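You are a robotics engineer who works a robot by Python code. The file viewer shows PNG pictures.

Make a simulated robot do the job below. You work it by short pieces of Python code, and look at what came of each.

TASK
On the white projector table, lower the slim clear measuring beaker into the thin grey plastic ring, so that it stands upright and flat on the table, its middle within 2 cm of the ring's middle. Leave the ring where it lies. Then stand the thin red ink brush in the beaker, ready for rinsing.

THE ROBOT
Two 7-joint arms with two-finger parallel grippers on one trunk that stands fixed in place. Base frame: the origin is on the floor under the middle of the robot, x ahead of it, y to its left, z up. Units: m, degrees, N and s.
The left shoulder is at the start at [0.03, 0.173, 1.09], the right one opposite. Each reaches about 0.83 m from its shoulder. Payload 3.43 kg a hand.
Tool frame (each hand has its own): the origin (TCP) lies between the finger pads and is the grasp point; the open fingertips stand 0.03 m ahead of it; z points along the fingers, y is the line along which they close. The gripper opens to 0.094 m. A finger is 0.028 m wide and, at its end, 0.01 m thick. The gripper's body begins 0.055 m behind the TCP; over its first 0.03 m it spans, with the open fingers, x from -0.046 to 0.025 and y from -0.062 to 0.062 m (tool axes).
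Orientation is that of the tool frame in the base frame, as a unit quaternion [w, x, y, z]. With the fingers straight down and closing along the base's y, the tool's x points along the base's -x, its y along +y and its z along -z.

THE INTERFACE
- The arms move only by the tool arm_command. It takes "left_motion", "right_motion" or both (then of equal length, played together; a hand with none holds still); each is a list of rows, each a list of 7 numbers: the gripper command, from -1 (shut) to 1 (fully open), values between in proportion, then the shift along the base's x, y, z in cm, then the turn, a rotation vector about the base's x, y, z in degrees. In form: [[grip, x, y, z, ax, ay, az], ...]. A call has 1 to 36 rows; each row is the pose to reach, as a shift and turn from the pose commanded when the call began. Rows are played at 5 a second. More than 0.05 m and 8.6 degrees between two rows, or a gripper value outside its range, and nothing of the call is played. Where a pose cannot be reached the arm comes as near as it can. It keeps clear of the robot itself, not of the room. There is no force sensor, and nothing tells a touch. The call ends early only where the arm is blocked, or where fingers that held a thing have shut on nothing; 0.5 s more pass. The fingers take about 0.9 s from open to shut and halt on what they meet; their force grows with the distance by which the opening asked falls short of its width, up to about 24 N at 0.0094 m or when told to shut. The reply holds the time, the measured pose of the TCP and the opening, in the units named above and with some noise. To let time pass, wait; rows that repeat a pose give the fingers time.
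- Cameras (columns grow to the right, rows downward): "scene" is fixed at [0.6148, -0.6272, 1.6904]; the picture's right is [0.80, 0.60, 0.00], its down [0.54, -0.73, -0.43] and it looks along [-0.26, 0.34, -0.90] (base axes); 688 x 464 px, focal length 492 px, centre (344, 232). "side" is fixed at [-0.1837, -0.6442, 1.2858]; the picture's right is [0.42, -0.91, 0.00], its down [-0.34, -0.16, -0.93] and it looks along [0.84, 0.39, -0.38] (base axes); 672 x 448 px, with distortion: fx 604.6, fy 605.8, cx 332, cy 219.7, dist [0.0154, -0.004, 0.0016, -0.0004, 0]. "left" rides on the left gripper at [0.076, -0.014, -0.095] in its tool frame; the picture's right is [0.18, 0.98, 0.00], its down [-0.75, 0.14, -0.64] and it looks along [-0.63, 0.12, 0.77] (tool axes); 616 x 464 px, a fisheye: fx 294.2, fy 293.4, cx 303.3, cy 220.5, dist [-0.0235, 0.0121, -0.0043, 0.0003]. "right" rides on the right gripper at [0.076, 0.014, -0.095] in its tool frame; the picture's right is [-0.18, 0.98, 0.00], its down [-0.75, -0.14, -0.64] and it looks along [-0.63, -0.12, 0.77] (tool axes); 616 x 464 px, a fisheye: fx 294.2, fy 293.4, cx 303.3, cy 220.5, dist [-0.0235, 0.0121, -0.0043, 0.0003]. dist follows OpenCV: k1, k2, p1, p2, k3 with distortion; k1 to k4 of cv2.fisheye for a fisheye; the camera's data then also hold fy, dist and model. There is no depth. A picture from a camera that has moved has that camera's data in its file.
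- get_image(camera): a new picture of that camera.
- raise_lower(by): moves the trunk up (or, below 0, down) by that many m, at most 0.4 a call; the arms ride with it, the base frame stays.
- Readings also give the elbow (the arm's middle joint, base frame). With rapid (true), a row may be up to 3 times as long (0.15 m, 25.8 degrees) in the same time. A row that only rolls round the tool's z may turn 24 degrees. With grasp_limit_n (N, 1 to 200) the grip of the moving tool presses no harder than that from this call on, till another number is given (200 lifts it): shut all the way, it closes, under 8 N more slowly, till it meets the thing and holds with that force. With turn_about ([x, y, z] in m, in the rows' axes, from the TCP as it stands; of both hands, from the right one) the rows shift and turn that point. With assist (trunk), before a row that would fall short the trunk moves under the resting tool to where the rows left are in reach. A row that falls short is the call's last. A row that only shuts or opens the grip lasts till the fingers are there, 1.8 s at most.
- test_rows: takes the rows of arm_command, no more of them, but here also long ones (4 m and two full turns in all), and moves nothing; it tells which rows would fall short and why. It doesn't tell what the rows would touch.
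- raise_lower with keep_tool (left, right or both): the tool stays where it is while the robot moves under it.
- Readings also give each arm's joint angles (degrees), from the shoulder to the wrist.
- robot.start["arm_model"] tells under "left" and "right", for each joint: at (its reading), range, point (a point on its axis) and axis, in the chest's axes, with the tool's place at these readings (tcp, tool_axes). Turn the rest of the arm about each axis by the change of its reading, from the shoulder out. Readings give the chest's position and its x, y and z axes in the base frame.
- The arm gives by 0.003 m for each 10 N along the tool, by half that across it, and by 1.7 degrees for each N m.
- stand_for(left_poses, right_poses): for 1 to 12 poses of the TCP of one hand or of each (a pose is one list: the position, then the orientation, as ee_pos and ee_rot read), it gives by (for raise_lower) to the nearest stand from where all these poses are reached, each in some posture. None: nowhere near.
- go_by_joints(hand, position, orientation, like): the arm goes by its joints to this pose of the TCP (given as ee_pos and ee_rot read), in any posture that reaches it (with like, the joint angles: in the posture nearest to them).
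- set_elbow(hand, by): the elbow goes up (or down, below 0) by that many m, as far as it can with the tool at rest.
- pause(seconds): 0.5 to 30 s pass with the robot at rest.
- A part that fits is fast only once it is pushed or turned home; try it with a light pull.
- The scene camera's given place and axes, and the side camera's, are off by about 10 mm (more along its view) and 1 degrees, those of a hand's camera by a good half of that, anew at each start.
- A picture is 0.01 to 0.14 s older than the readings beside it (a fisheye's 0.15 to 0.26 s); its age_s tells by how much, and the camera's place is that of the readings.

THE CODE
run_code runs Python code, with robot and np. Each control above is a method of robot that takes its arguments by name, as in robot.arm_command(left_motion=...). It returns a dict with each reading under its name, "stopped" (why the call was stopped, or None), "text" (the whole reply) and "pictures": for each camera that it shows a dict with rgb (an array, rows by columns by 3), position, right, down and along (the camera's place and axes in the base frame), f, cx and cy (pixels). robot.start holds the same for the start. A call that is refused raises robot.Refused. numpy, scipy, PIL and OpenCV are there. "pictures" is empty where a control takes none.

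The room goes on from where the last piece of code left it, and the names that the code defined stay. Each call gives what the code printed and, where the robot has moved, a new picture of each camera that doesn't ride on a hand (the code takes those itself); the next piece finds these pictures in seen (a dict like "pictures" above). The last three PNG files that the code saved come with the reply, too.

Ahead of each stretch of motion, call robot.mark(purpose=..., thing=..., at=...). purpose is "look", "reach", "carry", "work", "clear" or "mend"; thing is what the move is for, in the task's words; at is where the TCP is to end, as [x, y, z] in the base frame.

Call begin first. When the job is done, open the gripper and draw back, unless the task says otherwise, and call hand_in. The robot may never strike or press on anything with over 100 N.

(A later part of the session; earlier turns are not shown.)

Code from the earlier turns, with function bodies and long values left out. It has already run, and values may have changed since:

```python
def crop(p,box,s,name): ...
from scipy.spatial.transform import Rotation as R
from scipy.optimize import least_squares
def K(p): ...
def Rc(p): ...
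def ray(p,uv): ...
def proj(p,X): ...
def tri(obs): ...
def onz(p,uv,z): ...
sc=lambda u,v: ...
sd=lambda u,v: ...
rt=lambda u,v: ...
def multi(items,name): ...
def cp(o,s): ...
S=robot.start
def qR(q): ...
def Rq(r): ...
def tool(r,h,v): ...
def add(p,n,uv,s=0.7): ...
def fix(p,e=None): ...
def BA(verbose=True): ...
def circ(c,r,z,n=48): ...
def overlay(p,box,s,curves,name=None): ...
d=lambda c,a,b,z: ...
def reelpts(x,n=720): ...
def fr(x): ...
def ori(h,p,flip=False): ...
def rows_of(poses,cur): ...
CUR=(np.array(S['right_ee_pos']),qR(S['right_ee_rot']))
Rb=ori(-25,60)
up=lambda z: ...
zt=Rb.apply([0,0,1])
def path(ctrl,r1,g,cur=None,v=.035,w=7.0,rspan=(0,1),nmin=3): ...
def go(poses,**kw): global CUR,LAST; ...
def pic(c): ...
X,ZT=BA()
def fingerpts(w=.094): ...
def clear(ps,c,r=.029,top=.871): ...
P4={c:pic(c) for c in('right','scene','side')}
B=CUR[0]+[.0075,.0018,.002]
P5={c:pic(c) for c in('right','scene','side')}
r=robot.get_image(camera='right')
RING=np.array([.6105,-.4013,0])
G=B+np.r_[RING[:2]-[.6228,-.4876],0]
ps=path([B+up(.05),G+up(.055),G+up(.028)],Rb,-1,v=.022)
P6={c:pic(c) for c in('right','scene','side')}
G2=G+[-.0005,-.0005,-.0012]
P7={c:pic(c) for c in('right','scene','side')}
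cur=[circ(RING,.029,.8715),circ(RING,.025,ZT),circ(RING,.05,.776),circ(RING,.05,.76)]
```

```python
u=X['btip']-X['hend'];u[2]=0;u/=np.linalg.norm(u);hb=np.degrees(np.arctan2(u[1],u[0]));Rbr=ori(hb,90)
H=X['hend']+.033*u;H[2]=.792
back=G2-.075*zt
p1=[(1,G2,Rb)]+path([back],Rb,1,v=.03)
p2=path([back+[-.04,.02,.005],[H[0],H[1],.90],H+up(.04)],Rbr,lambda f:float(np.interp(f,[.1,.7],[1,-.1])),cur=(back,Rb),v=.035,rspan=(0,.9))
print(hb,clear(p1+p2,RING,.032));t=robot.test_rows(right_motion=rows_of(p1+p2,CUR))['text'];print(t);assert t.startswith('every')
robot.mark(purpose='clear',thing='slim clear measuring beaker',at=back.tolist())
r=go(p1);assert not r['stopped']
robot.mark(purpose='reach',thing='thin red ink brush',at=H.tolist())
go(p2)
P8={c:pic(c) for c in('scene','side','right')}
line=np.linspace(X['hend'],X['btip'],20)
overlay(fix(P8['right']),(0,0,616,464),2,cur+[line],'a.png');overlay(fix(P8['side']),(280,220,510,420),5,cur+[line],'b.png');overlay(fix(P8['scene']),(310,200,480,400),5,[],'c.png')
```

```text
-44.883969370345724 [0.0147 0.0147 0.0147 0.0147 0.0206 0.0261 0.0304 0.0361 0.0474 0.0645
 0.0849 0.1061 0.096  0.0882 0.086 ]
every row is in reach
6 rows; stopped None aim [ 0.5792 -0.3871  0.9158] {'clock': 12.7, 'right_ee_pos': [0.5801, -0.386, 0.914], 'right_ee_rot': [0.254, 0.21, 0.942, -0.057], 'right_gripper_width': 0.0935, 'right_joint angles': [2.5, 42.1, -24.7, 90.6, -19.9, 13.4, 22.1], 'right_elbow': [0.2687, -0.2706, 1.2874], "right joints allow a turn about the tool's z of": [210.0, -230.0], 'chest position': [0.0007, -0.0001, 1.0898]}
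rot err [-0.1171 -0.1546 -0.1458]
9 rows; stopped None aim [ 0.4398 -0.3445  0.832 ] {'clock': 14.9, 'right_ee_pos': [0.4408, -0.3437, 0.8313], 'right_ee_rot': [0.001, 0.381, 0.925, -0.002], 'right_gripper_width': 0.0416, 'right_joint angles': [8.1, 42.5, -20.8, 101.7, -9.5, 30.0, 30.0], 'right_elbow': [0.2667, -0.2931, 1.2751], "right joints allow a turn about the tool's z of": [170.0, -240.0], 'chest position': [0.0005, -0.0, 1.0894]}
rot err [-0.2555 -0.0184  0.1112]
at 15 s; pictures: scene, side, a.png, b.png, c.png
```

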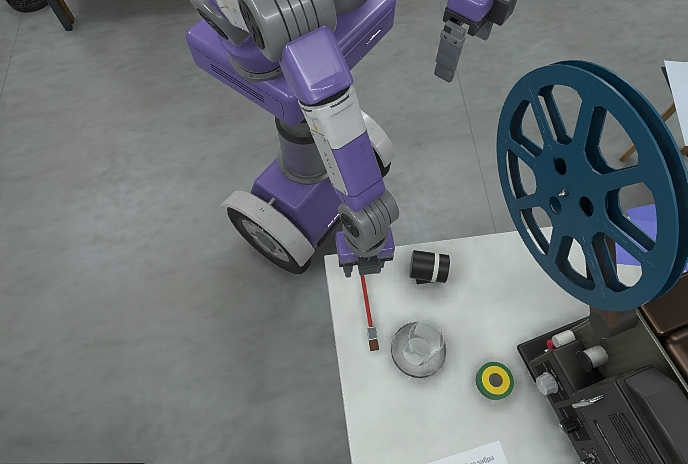

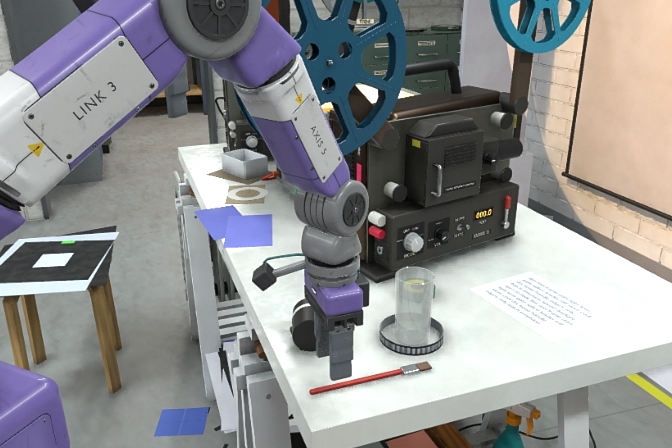

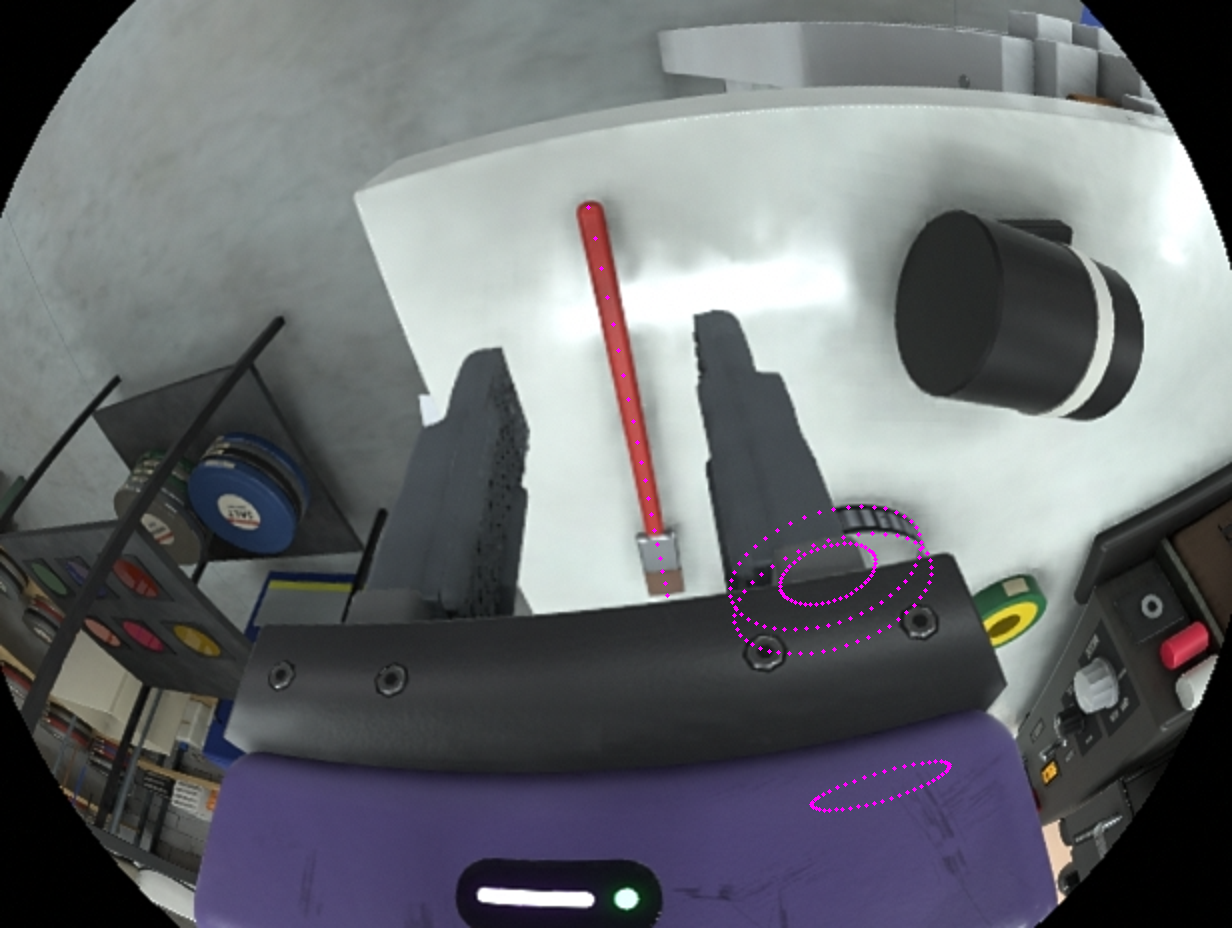

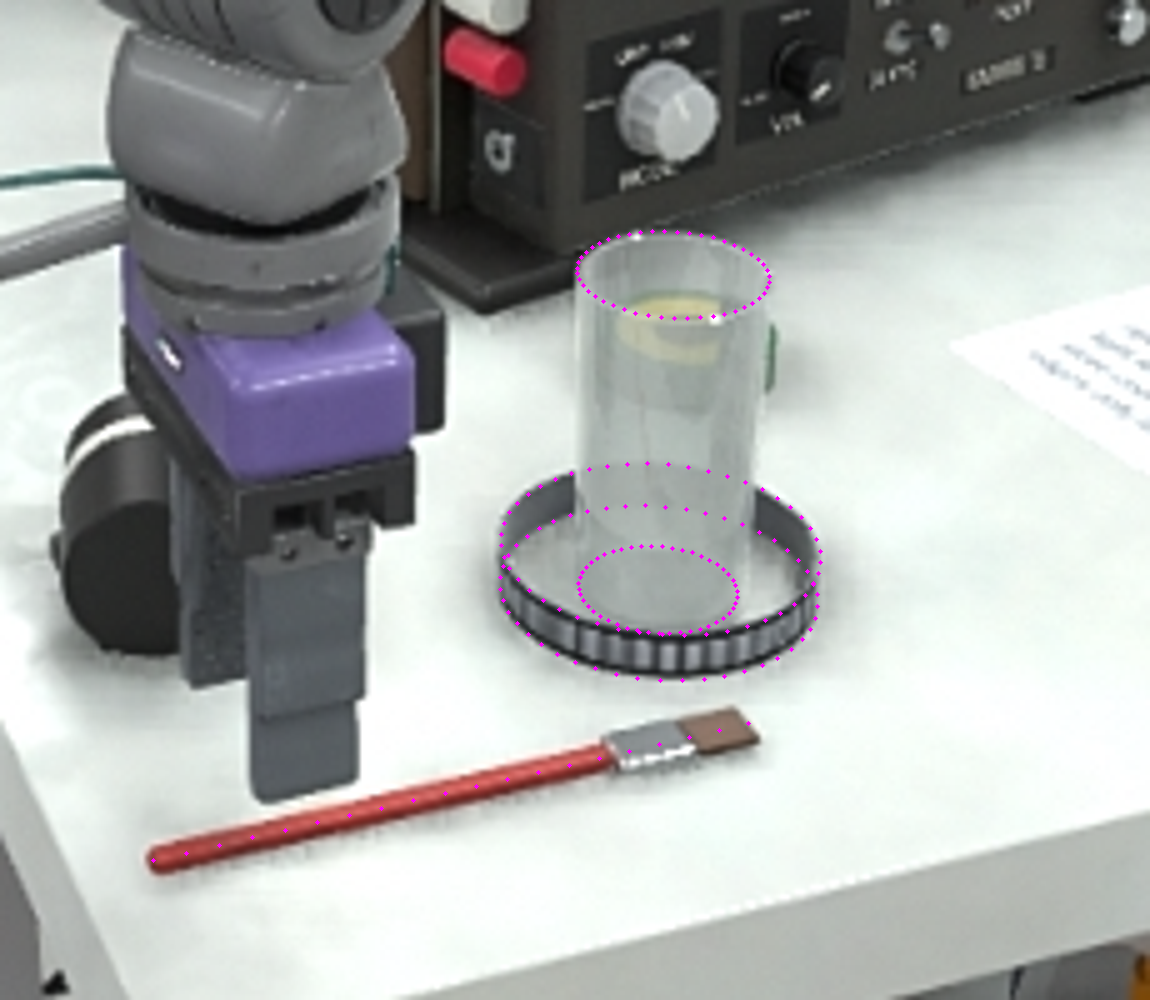

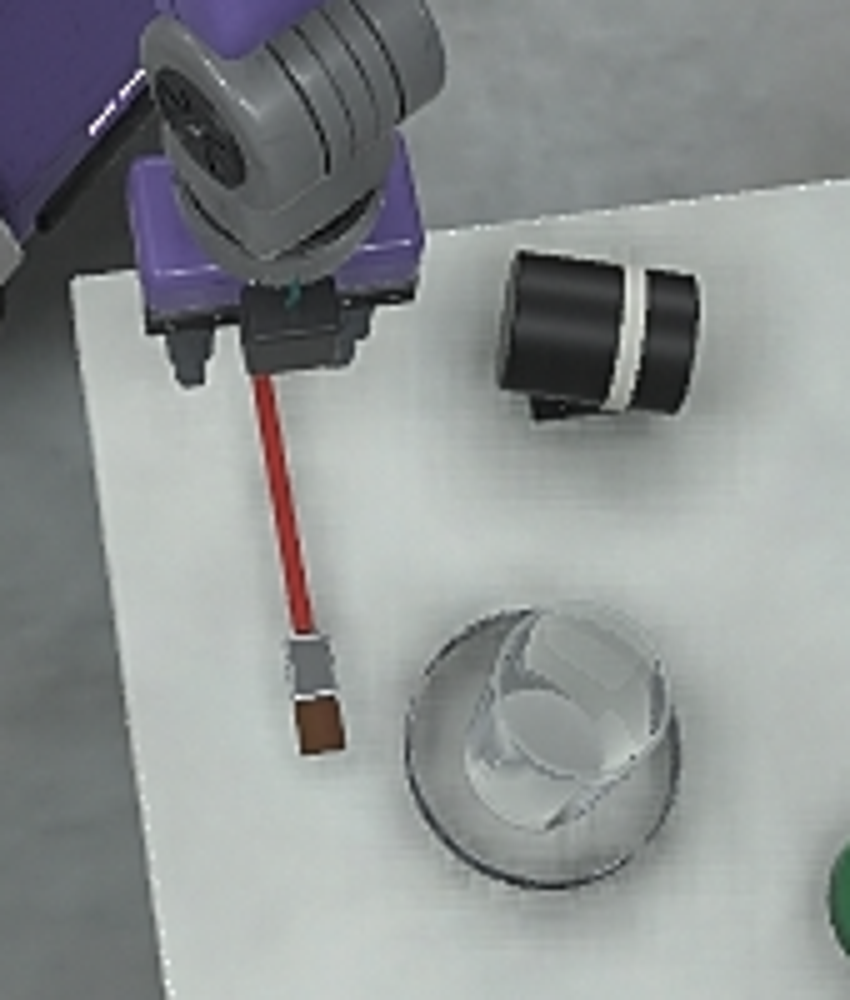

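```python
add(P8['right'],'hend',rt(590,205),.8);add(P8['right'],'corner',rt(355,194),.8);add(P8['right'],'ferr',rt(655,535),.8);add(P8['right'],'btip',rt(666,593),1);add(P8['right'],'tape',rt(1006,624),.8)
add(P4['right'],'tape',cp((180,0),3)(995,425),.8);add(P6['right'],'tape',cp((140,0),3)(810,419),.8);add(P7['right'],'tape',cp((140,0),3)(838,511),.8);add(P6['right'],'btip',cp((140,0),3)(62,114),1.2)
d8=cp((280,220),5)
add(P8['side'],tool(LAST,'right',[0,-.0308,.03]),d8(309,793),.7)
add(P8['side'],tool(LAST,'right',[.014,.0208,.03]),d8(188,690),1)
add(P8['right'],tool(LAST,'right',[.014,-.0208,.03]),rt(501,347),2.5);add(P8['right'],tool(LAST,'right',[.014,.0208,.03]),rt(695,313),2.5)
X,ZT=BA()
# arm model for posture preview
AM=S['arm_model']['right']
def fk(q):
    Rr=R.identity();t=np.zeros(3);pp=[]
    for a,p,ax,qi in zip(AM['at'],AM['point'],AM['axis'],q):
        p=np.array(p);pp.append(Rr.apply(p)+t);r=R.from_rotvec(np.array(ax)/np.linalg.norm(ax)*np.radians(qi-a));t=t+Rr.apply(p-r.apply(p));Rr=Rr*r
    c=np.array([.0006,0,1.0898]);return Rr.apply(AM['tcp'])+t+c,Rr*R.from_matrix(np.array(AM['tool_axes']).T),np.array(pp)+c
def preview(ps,q=None,every=2):
    q=np.array(LAST['right_joint angles'] if q is None else q,float)
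    for i,(g,p,r) in enumerate(ps):
        q0=q.copy()
        def f(q):
            a,b,_=fk(q);return np.r_[(a-p)*1000,(b*r.inv()).as_rotvec()*300,(q-q0)*.05]
        q=least_squares(f,q).x
        if i%every==0 or i==len(ps)-1:print(i,p.round(3),q.round(0),'elb',fk(q)[2][3].round(2),'tip',(p+r.apply(TIP)).round(3))
TIP=np.array([-.150,0,.027])
for h in(15,30):
    Rf=ori(h,14,True);hv=np.array([np.cos(np.radians(h)),np.sin(np.radians(h)),0])
    A=RING+up(.895)-Rf.apply(TIP);E=RING-.014*hv+up(.768)-Rf.apply(TIP)
    pa=path([H+up(.12),[.48,-.40,1.06],A],Rf,-1,cur=(H,Rbr),rspan=(.1,.95),w=8)
    pb=path([E],Rf,-1,cur=(A,Rf))
    print(h,len(pa),robot.test_rows(right_motion=rows_of([(-1,H,Rbr)]+pa+pb,CUR))['text']);preview([(-1,H,Rbr)]+pa+pb)
```

```text
scene [-0.009   0.0034  0.0015] [-0.5532  0.1265 -0.4413]
side [-0.0016 -0.0038 -0.0019] [ 0.3983 -0.3395  0.3419]
left [-0.0003 -0.0041 -0.005 ] [ 0.1761 -0.2534 -0.0329]
right [-0.0005 -0.0035 -0.0005] [-0.0427  0.0262  0.0012]
table 0.7596710937760263 0.001219416050126035
b2 [ 0.6196 -0.4889  0.8701] [0.0019 0.0012 0.0018]
b2b [ 0.6137 -0.4908  0.7653] [0.0041 0.0012 0.0037]
beakbot [ 0.5718 -0.5292  0.7629] [0.0037 0.0025 0.0043]
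beaktop [ 0.5735 -0.5298  0.8699] [0.0026 0.0018 0.0028]
blue1 [ 0.8273 -0.0167  0.7602] [0.0037 0.0025 0.0013]
blue2 [0.9857 0.0795 0.7602] [0.0053 0.0033 0.0013]
btip [ 0.5468 -0.4492  0.7641] [0.0011 0.0009 0.0013]
corner [ 0.3547 -0.3544  0.7596] [0.0009 0.0008 0.0012]
corner2 [ 0.8876 -0.8865  0.7597] [0.0046 0.0046 0.0013]
ferr [ 0.5149 -0.4182  0.7652] [0.0011 0.0009 0.0013]
hend [ 0.4171 -0.3201  0.7651] [0.0009 0.0007 0.0014]
paper1 [ 0.8108 -0.4456  0.76  ] [0.002  0.0011 0.0013]
paper2 [ 0.6915 -0.6056  0.7599] [0.0023 0.0016 0.0013]
ringtop [ 0.6107 -0.4007  0.7736] [0.0015 0.001  0.0018]
tape [ 0.751  -0.3642  0.7764] [0.0017 0.0008 0.0012]
res right tape [-1.4127  1.1449]
res right tape [0.7915 2.4026]
res right [ 0.4162 -0.3487  0.8013] [ 8.2363 -2.9238]
15 21 every row is in reach
0 [ 0.44  -0.344  0.792] [ 11.  48. -20. 100.  -9.  26.  29.] elb [ 0.29 -0.3   1.25] tip [ 0.546 -0.45   0.765]
2 [ 0.44  -0.345  0.826] [  9.  43. -20. 101.  -9.  30.  30.] elb [ 0.27 -0.29  1.27] tip [ 0.546 -0.451  0.799]
4 [ 0.443 -0.349  0.881] [ 15.  35. -15. 101.   0.  38.  28.] elb [ 0.23 -0.32  1.3 ] tip [ 0.53  -0.467  0.84 ]
6 [ 0.447 -0.354  0.919] [ 22.  30. -11.  99.  11.  43.  27.] elb [ 0.21 -0.34  1.31] tip [ 0.512 -0.479  0.86 ]
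8 [ 0.452 -0.361  0.951] [28. 27. -8. 98. 23. 48. 28.] elb [ 0.19 -0.35  1.32] tip [ 0.495 -0.485  0.873]
10 [ 0.458 -0.37   0.98 ] [33. 25. -5. 98. 35. 51. 29.] elb [ 0.17 -0.36  1.32] tip [ 0.481 -0.485  0.882]
12 [ 0.469 -0.38   1.007] [37. 23. -4. 99. 46. 53. 31.] elb [ 0.16 -0.36  1.32] tip [ 0.475 -0.479  0.891]
14 [ 0.49  -0.389  1.028] [40. 23. -2. 99. 59. 52. 34.] elb [ 0.15 -0.37  1.32] tip [ 0.484 -0.466  0.897]
16 [ 0.521 -0.394  1.042] [41. 24.  1. 99. 72. 49. 36.] elb [ 0.16 -0.37  1.31] tip [ 0.508 -0.446  0.899]
18 [ 0.56  -0.398  1.048] [41. 27.  4. 99. 89. 44. 35.] elb [ 0.17 -0.38  1.3 ] tip [ 0.548 -0.421  0.898]
20 [ 0.609 -0.399  1.048] [ 39.  33.   7.  94. 103.  39.  33.] elb [ 0.19 -0.38  1.28] tip [ 0.599 -0.401  0.896]
22 [ 0.619 -0.399  1.036] [ 38.  36.   7.  92. 103.  39.  33.] elb [ 0.2  -0.38  1.27] tip [ 0.609 -0.402  0.884]
24 [ 0.613 -0.401  0.984] [ 40.  41.   7.  92. 107.  42.  25.] elb [ 0.22 -0.39  1.24] tip [ 0.604 -0.403  0.832]
26 [ 0.608 -0.402  0.931] [ 42.  48.   6.  90. 109.  45.  19.] elb [ 0.23 -0.4   1.21] tip [ 0.598 -0.405  0.779]
27 [ 0.607 -0.402  0.92 ] [ 42.  49.   6.  90. 109.  46.  18.] elb [ 0.23 -0.4   1.2 ] tip [ 0.597 -0.405  0.768]
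30 20 every row is in reach
0 [ 0.44  -0.344  0.792] [ 11.  48. -20. 100.  -9.  26.  29.] elb [ 0.29 -0.3   1.25] tip [ 0.546 -0.45   0.765]
2 [ 0.44  -0.345  0.825] [  9.  43. -20. 101.  -9.  30.  30.] elb [ 0.27 -0.29  1.27] tip [ 0.546 -0.451  0.798]
4 [ 0.443 -0.349  0.882] [ 15.  35. -15.  99.  -0.  40.  27.] elb [ 0.23 -0.32  1.3 ] tip [ 0.531 -0.466  0.839]
6 [ 0.447 -0.355  0.922] [ 22.  31. -11.  96.  11.  48.  27.] elb [ 0.21 -0.34  1.3 ] tip [ 0.514 -0.476  0.858]
8 [ 0.453 -0.362  0.955] [27. 29. -9. 93. 22. 55. 28.] elb [ 0.19 -0.35  1.31] tip [ 0.499 -0.481  0.871]
10 [ 0.46  -0.372  0.986] [32. 28. -7. 91. 32. 60. 31.] elb [ 0.18 -0.36  1.31] tip [ 0.487 -0.48   0.882]
12 [ 0.474 -0.383  1.014] [36. 27. -5. 90. 43. 64. 36.] elb [ 0.17 -0.37  1.31] tip [ 0.484 -0.473  0.891]
14 [ 0.5   -0.39   1.034] [39. 28. -4. 88. 53. 64. 41.] elb [ 0.17 -0.38  1.3 ] tip [ 0.499 -0.458  0.897]
16 [ 0.536 -0.395  1.045] [40. 31. -1. 87. 65. 61. 46.] elb [ 0.18 -0.38  1.29] tip [ 0.528 -0.435  0.899]
18 [ 0.586 -0.397  1.049] [40. 35.  2. 84. 78. 55. 49.] elb [ 0.2  -0.38  1.27] tip [ 0.577 -0.407  0.897]
20 [ 0.619 -0.396  1.047] [38. 40.  3. 78. 79. 52. 53.] elb [ 0.22 -0.38  1.25] tip [ 0.61  -0.401  0.895]
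22 [ 0.616 -0.398  1.015] [39. 43.  3. 78. 81. 53. 49.] elb [ 0.22 -0.39  1.24] tip [ 0.607 -0.403  0.863]
24 [ 0.61  -0.402  0.952] [42. 50.  4. 77. 83. 54. 41.] elb [ 0.23 -0.4   1.2 ] tip [ 0.601 -0.407  0.8  ]
26 [ 0.607 -0.403  0.92 ] [43. 54.  4. 75. 83. 54. 39.] elb [ 0.24 -0.41  1.17] tip [ 0.598 -0.408  0.768]
at 15 s; pictures: scene, side
```

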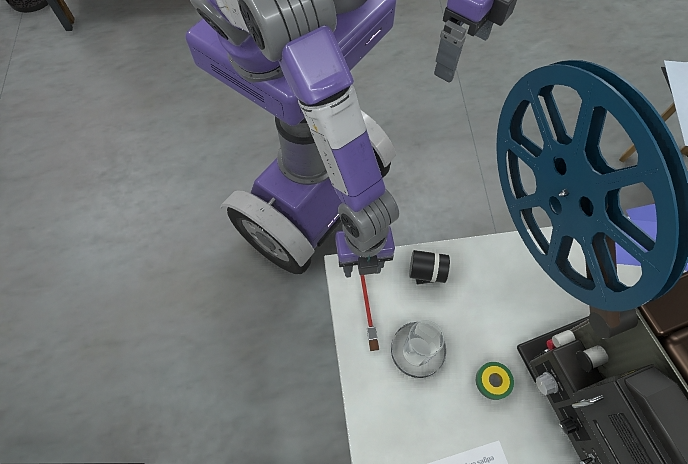

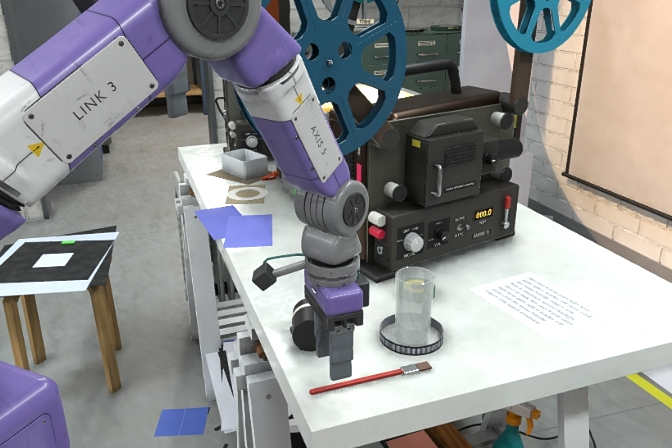

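```python
H=np.array([.4400,-.3440,.7917])
robot.mark(purpose='reach',thing='thin red ink brush',at=H.tolist())
go([(-.2,H+up(.030),Rbr),(-.3,H+up(.016),Rbr),(-.4,H+up(.006),Rbr),(-.4,H+up(.001),Rbr),(-.4,H,Rbr),(-1,H,Rbr)],grasp_limit_n=18)
GB=LAST
P9={c:pic(c) for c in('scene','side','right')}
line=np.linspace(X['hend'],X['btip'],20)
overlay(fix(P9['right']),(180,100,460,330),4,[line],'a.png');overlay(fix(P9['side']),(280,300,480,420),6,[line],'b.png')
```

```text
6 rows; stopped None aim [ 0.44   -0.344   0.7917] {'clock': 17.4, 'right_ee_pos': [0.4396, -0.3435, 0.7915], 'right_ee_rot': [0.0, 0.381, 0.925, -0.002], 'right_gripper_width': 0.0071, 'right_joint angles': [10.5, 48.2, -19.8, 99.8, -8.8, 26.1, 29.5], 'right_elbow': [0.2852, -0.2955, 1.2448], "right joints allow a turn about the tool's z of": [200.0, -240.0], 'chest position': [0.0006, -0.0, 1.0894]}
rot err [-0.2117  0.0875  0.1112]
at 17 s; pictures: scene, side, a.png, b.png
```

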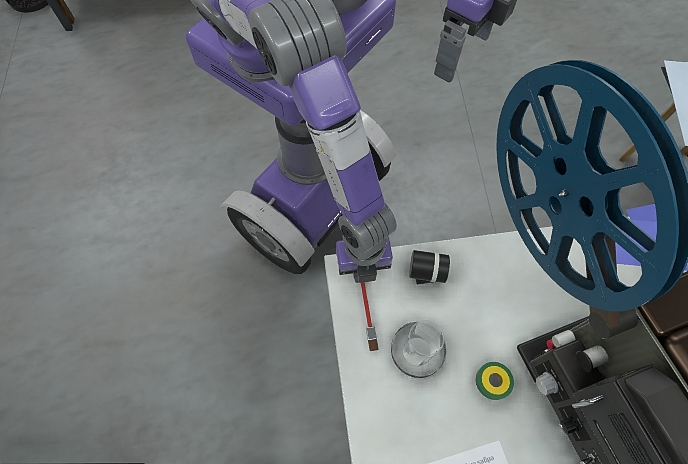

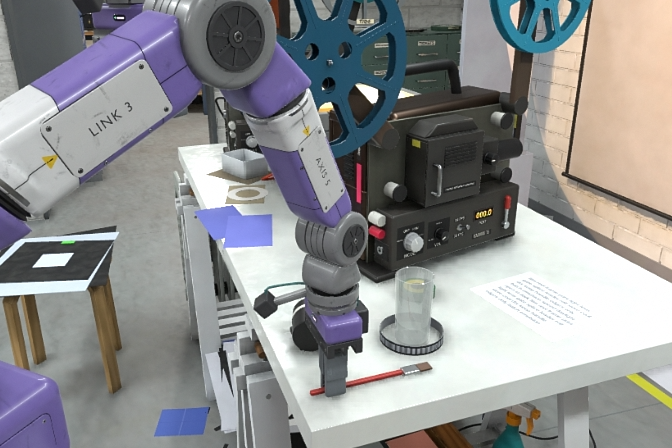

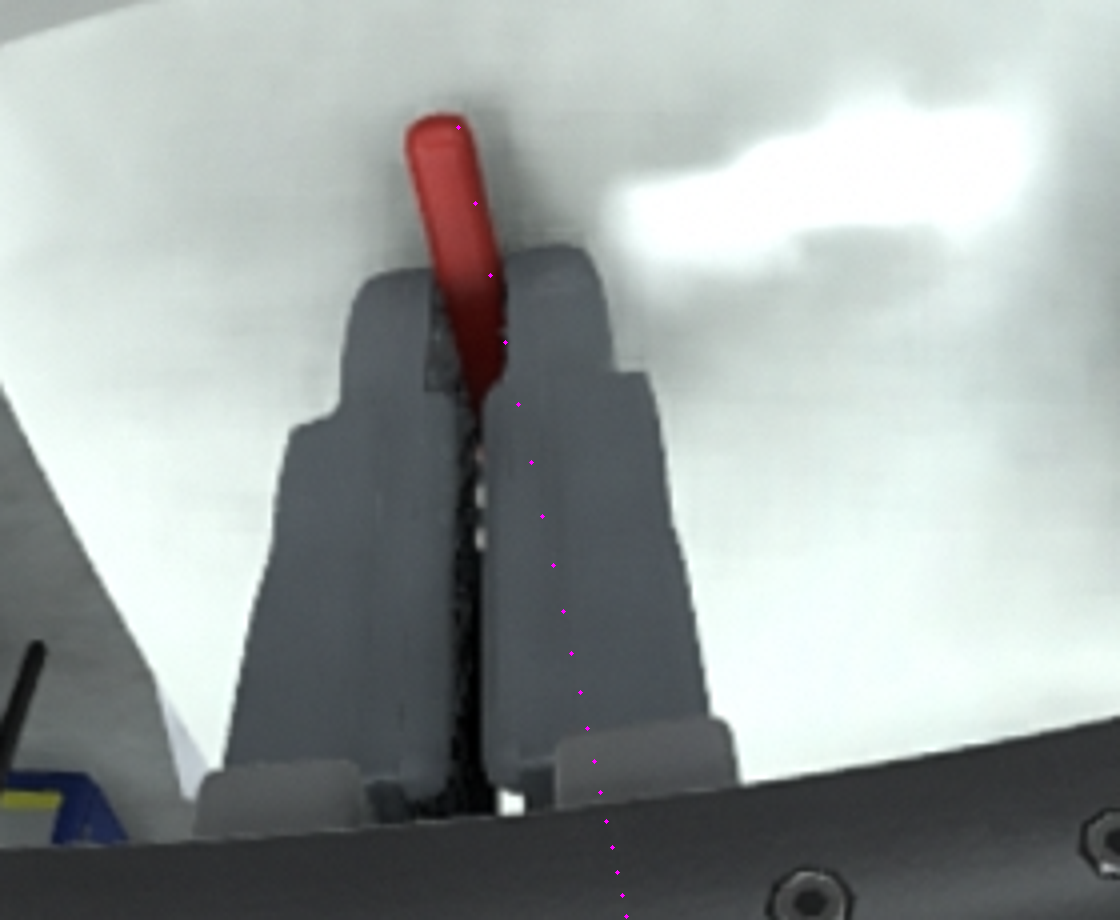

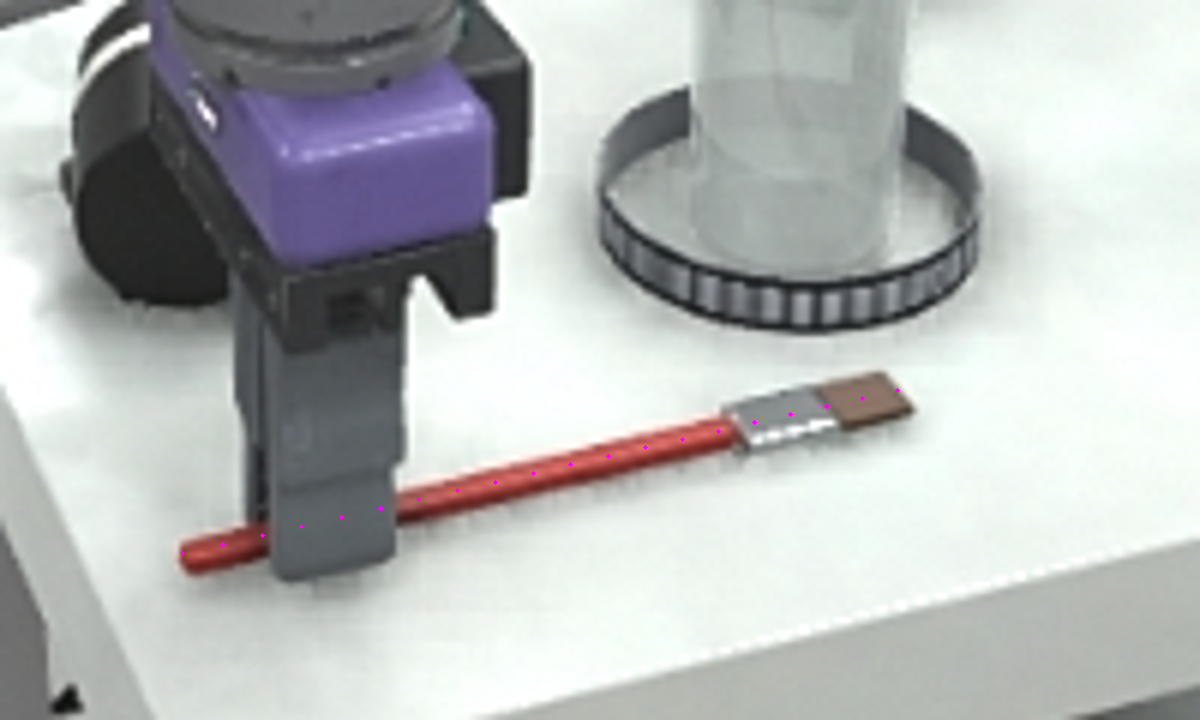

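```python
h=18;Rf=ori(h,14,True);hv=np.array([np.cos(np.radians(h)),np.sin(np.radians(h)),0])
BK=np.array([.6105,-.4010,0])
A=BK+up(.897)-Rf.apply(TIP);E=BK-.014*hv+up(.768)-Rf.apply(TIP)
pa=path([H+up(.12),[.49,-.40,1.065],A],Rf,-1,rspan=(.1,.95),w=8)
t=robot.test_rows(right_motion=rows_of(pa,CUR))['text'];print(t);assert t.startswith('every')
robot.mark(purpose='carry',thing='thin red ink brush',at=E.tolist())
go(pa)
Q1={c:pic(c) for c in('scene','side','right','left')}
def bl(): return np.array([tool(LAST,'right',[x,0,.027]) for x in np.linspace(.033,-.15,16)])
cur=[circ(BK,.029,.871),circ(BK,.025,ZT),bl()]
overlay(fix(Q1['right']),(0,0,616,464),2,cur,'a.png');overlay(fix(Q1['side']),(330,110,510,370),4,cur,'b.png');overlay(fix(Q1['scene']),(360,270,510,400),7,cur,'c.png')
```

```text
every row is in reach
21 rows; stopped None aim [ 0.6201 -0.3979  1.0491] {'clock': 22.1, 'right_ee_pos': [0.6187, -0.3981, 1.0469], 'right_ee_rot': [-0.097, 0.779, 0.125, 0.607], 'right_gripper_width': 0.0071, 'right_joint angles': [39.0, 35.4, 7.6, 88.9, 95.0, 39.9, 39.7], 'right_elbow': [0.1987, -0.3791, 1.2719], "right joints allow a turn about the tool's z of": [130.0, -210.0], 'chest position': [0.0005, 0.0001, 1.0894]}
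rot err [-0.0818  0.1353  0.2043]
at 22 s; pictures: scene, side, a.png, b.png, c.png
```

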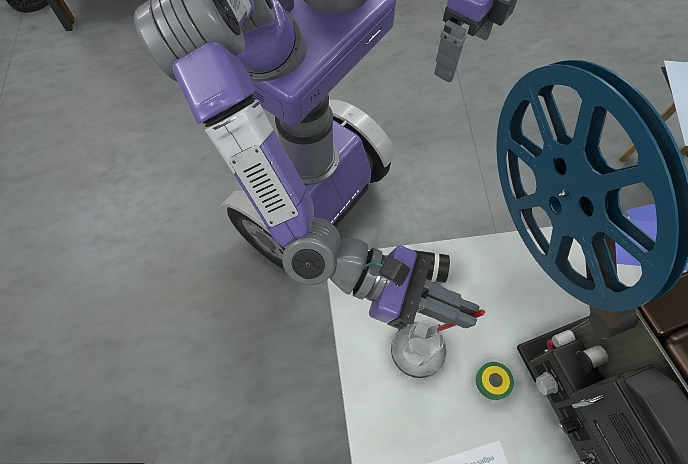

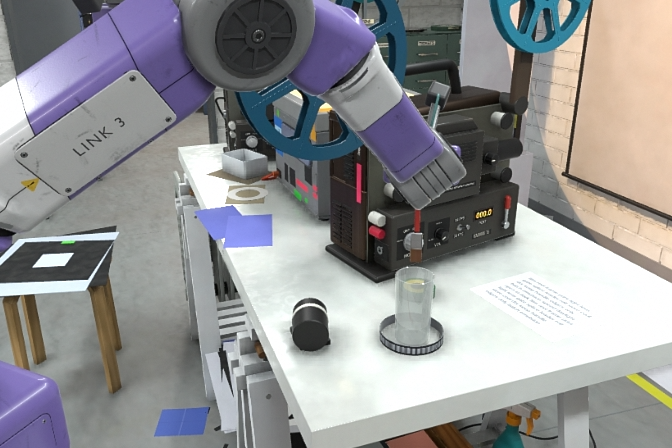

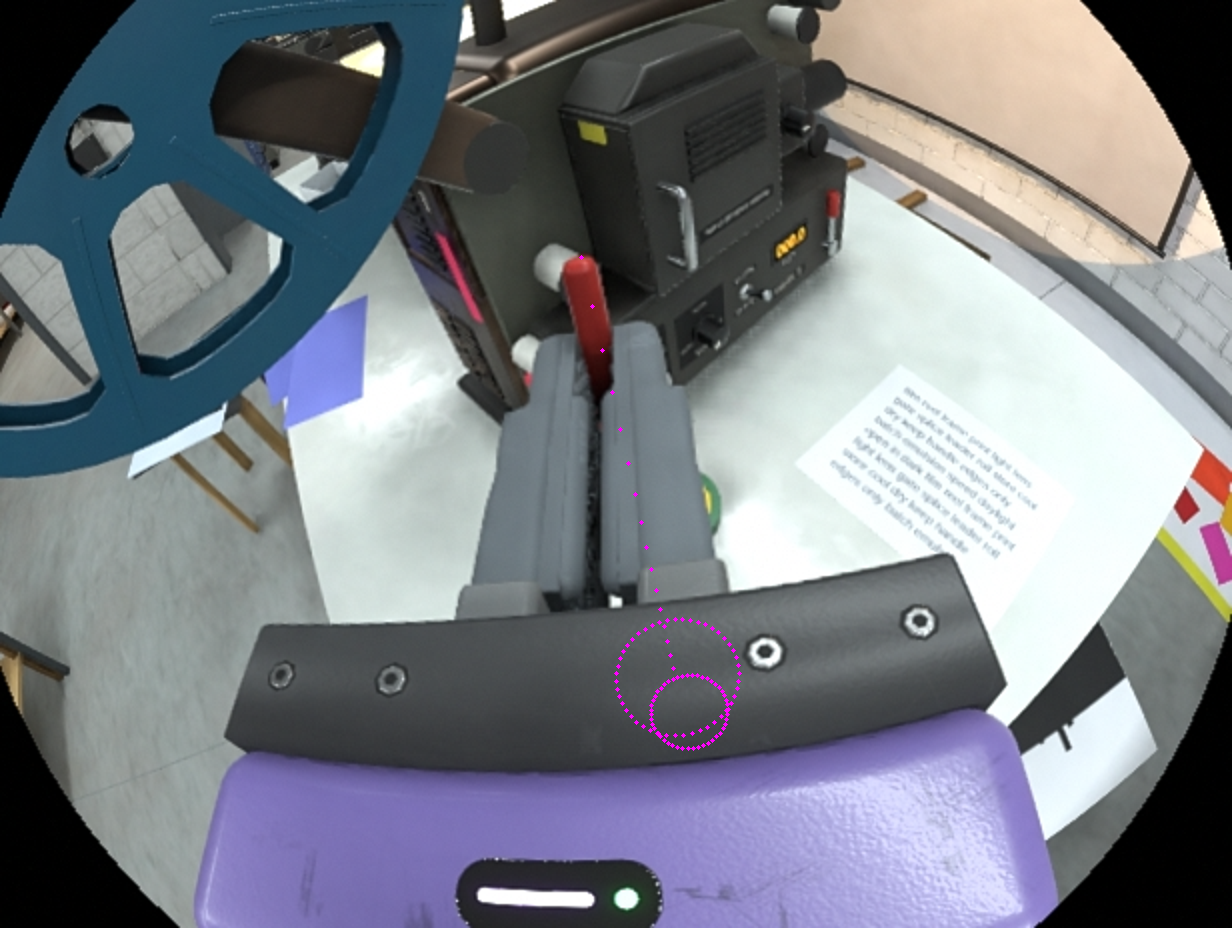

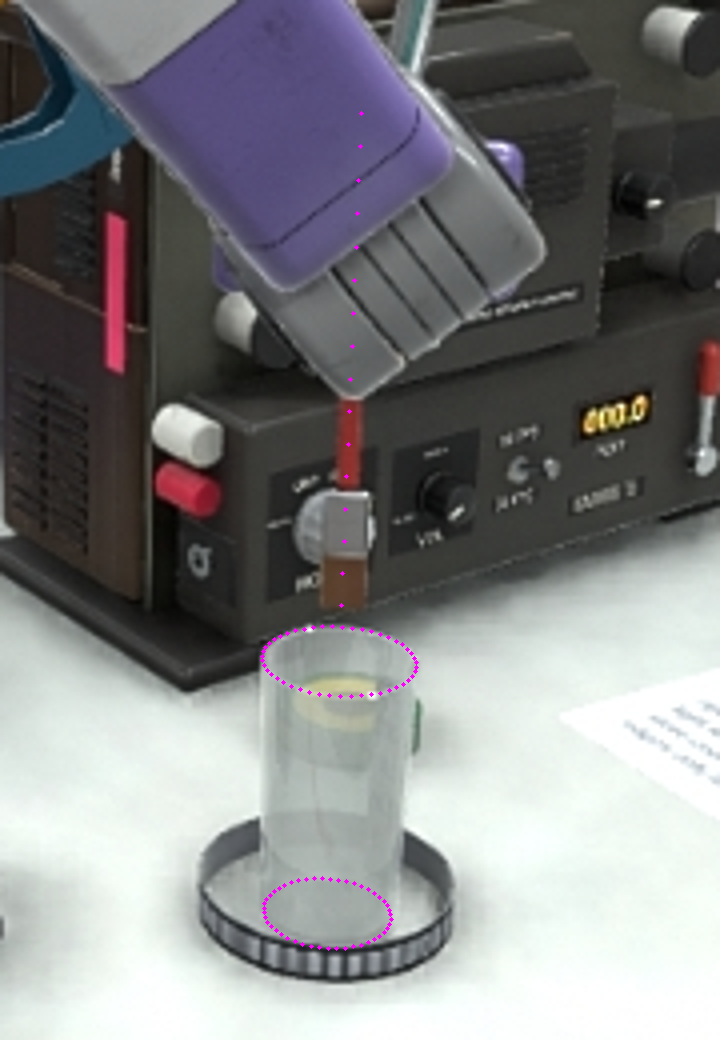

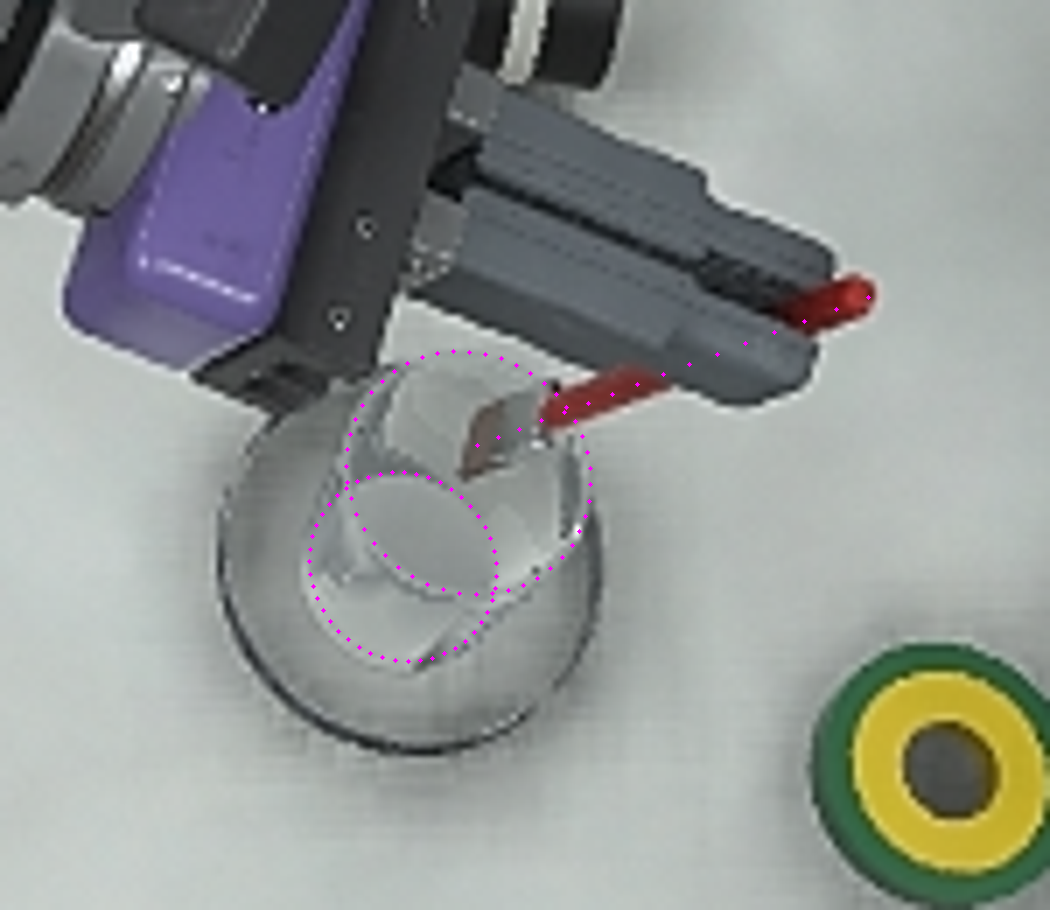

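```python
Re=ori(h,17.5,True);E=BK-.0145*hv+up(.7665)-Re.apply(TIP)
pb=path([E+up(.002)],Re,-1,v=.026)+[(-1,E,Re)]
for g,p,r in pb:
    tp=p+r.apply(TIP);ax=r.apply([1,0,0]);rim=tp+ax*(.871-tp[2])/ax[2];print(tp[2].round(3),((tp-BK)@hv).round(4),((rim-BK)@hv).round(4))
robot.mark(purpose='carry',thing='thin red ink brush',at=E.tolist())
go(pb)
Q2={c:pic(c) for c in('scene','side','right','left')}
cur=[circ(BK,.029,.871),circ(BK,.025,ZT),bl()]
overlay(fix(Q2['left']),(60,80,220,240),6,cur,'a.png');overlay(fix(Q2['side']),(330,170,510,370),5,cur,'b.png');overlay(fix(Q2['scene']),(360,270,510,400),7,cur,'c.png')
```

```text
0.888 -0.001 -0.0054
0.871 -0.0029 -0.003
0.846 -0.0058 0.0012
0.82 -0.0087 0.0061
0.794 -0.0116 0.0116
0.777 -0.0135 0.0157
0.768 -0.0145 0.0178
0.766 -0.0145 0.0184
8 rows; stopped None aim [ 0.6151 -0.3995  0.9177] {'clock': 24.1, 'right_ee_pos': [0.6147, -0.3999, 0.9165], 'right_ee_rot': [-0.091, 0.796, 0.124, 0.586], 'right_gripper_width': 0.0071, 'right_joint angles': [42.1, 50.2, 6.9, 85.4, 101.0, 41.7, 25.7], 'right_elbow': [0.2298, -0.4041, 1.196], "right joints allow a turn about the tool's z of": [140.0, -200.0], 'chest position': [0.0004, 0.0001, 1.0894]}
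rot err [ 0.0412 -0.2132 -0.3106]
at 24 s; pictures: scene, side, a.png, b.png, c.png
```

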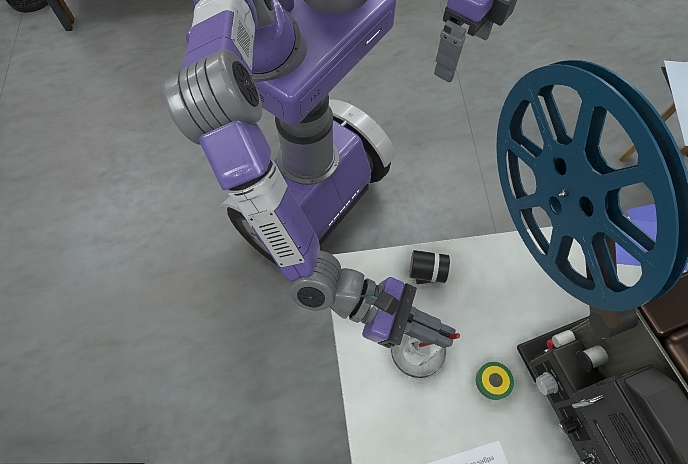

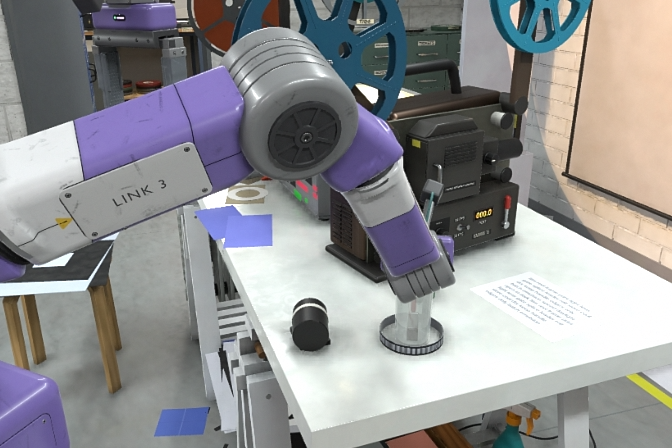

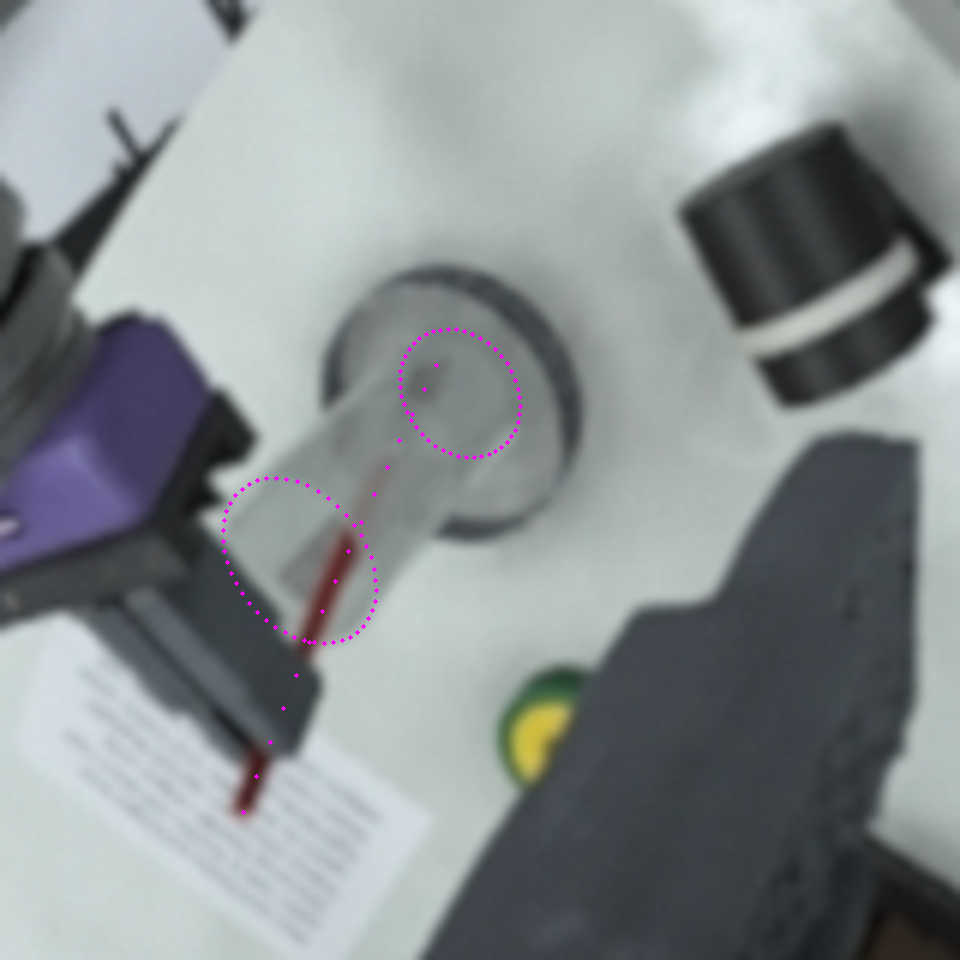

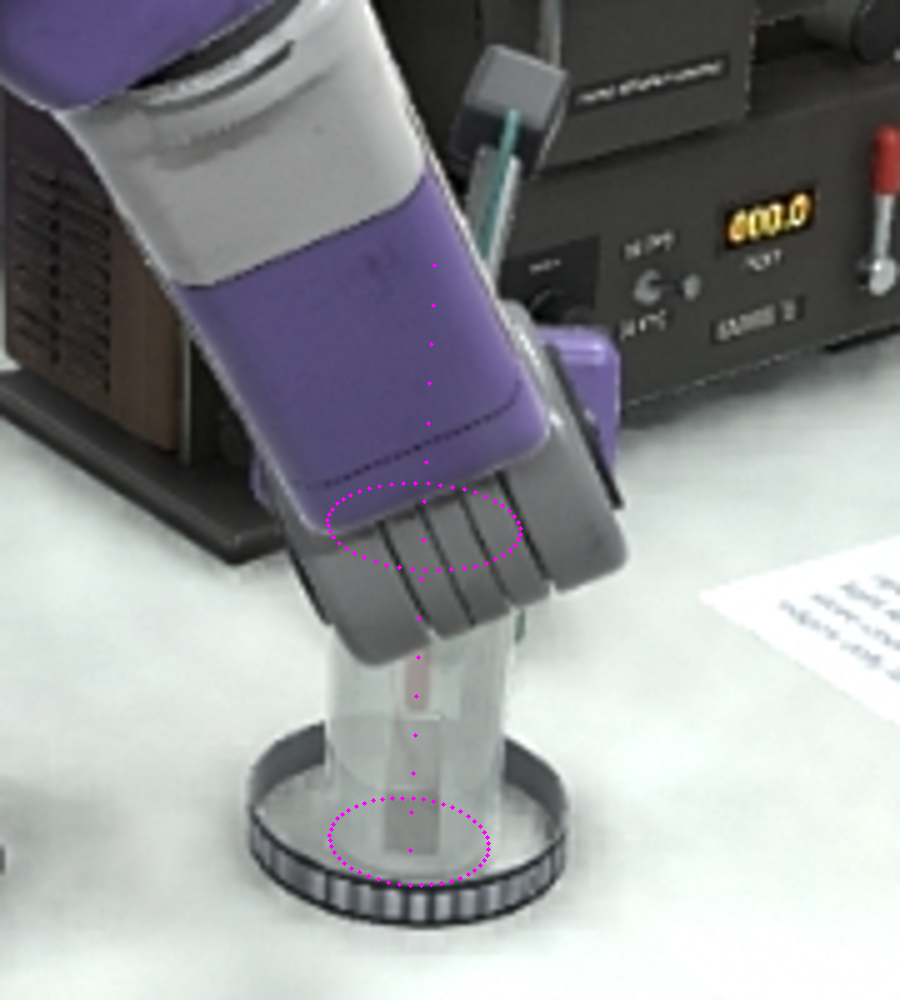

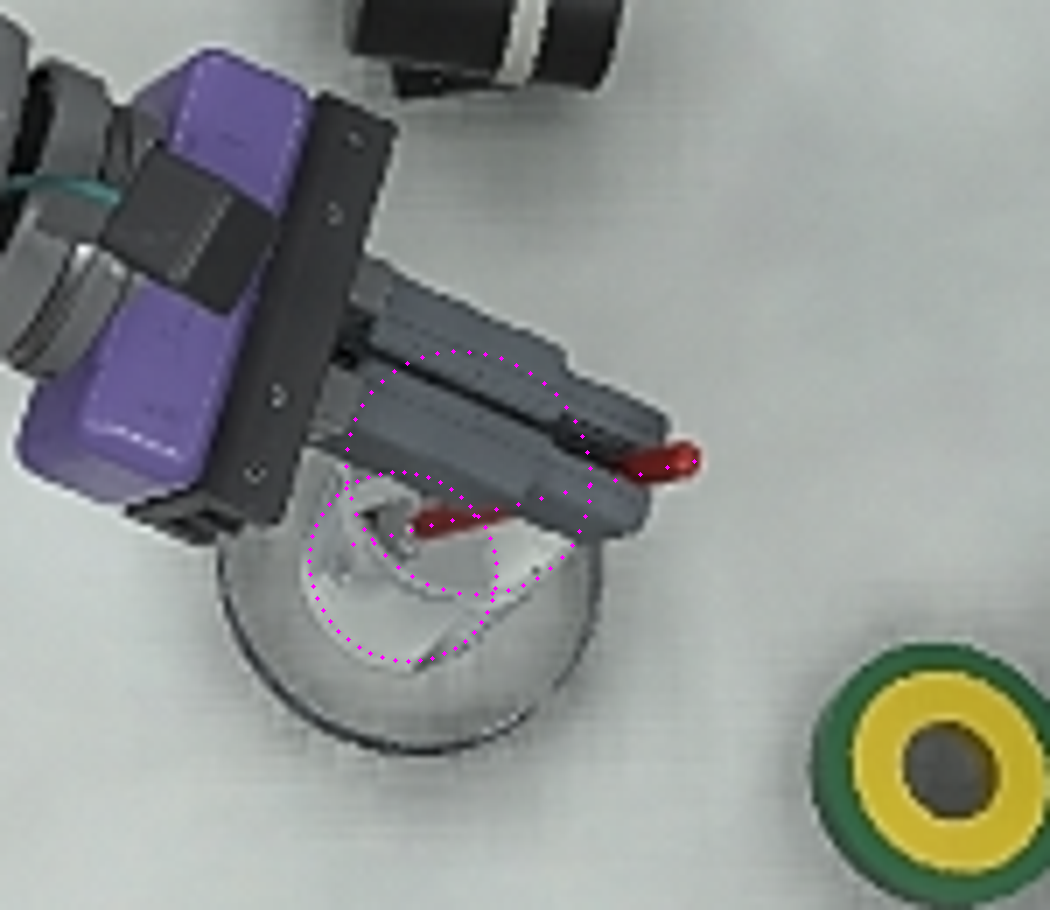

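```python
out=E-.13*Re.apply([0,0,1])+up(.02)
pc=[(0,E,Re)]+path([out],Re,1,v=.035)
t=robot.test_rows(right_motion=rows_of(pc,CUR))['text'];print(t,clear(pc,BK,.032));assert t.startswith('every')
robot.mark(purpose='clear',thing='thin red ink brush',at=out.tolist())
go(pc)
Q3={c:pic(c) for c in('scene','side','left','right')}
cur=[circ(BK,.029,.871),circ(RING,.05,.776)]
overlay(fix(Q3['right']),(0,0,616,464),2,cur,'a.png');overlay(fix(Q3['left']),(60,80,220,240),6,cur,'b.png');overlay(fix(Q3['scene']),(360,270,510,400),7,cur,'c.png')
```

```text
every row is in reach [0.0249 0.0347 0.0419 0.0595 0.0833 0.1016 0.1113]
7 rows; stopped None aim [ 0.4972 -0.4378  0.9768] {'clock': 26.6, 'right_ee_pos': [0.4961, -0.4374, 0.9756], 'right_ee_rot': [-0.092, 0.796, 0.126, 0.585], 'right_gripper_width': 0.0941, 'right_joint angles': [51.9, 31.7, 3.8, 105.5, 94.7, 51.7, 26.2], 'right_elbow': [0.1548, -0.4083, 1.2776], "right joints allow a turn about the tool's z of": [140.0, -200.0], 'chest position': [0.0006, -0.0, 1.0894]}
rot err [-0.0158 -0.1287 -0.0506]
at 27 s; pictures: scene, side, a.png, b.png, c.png
```

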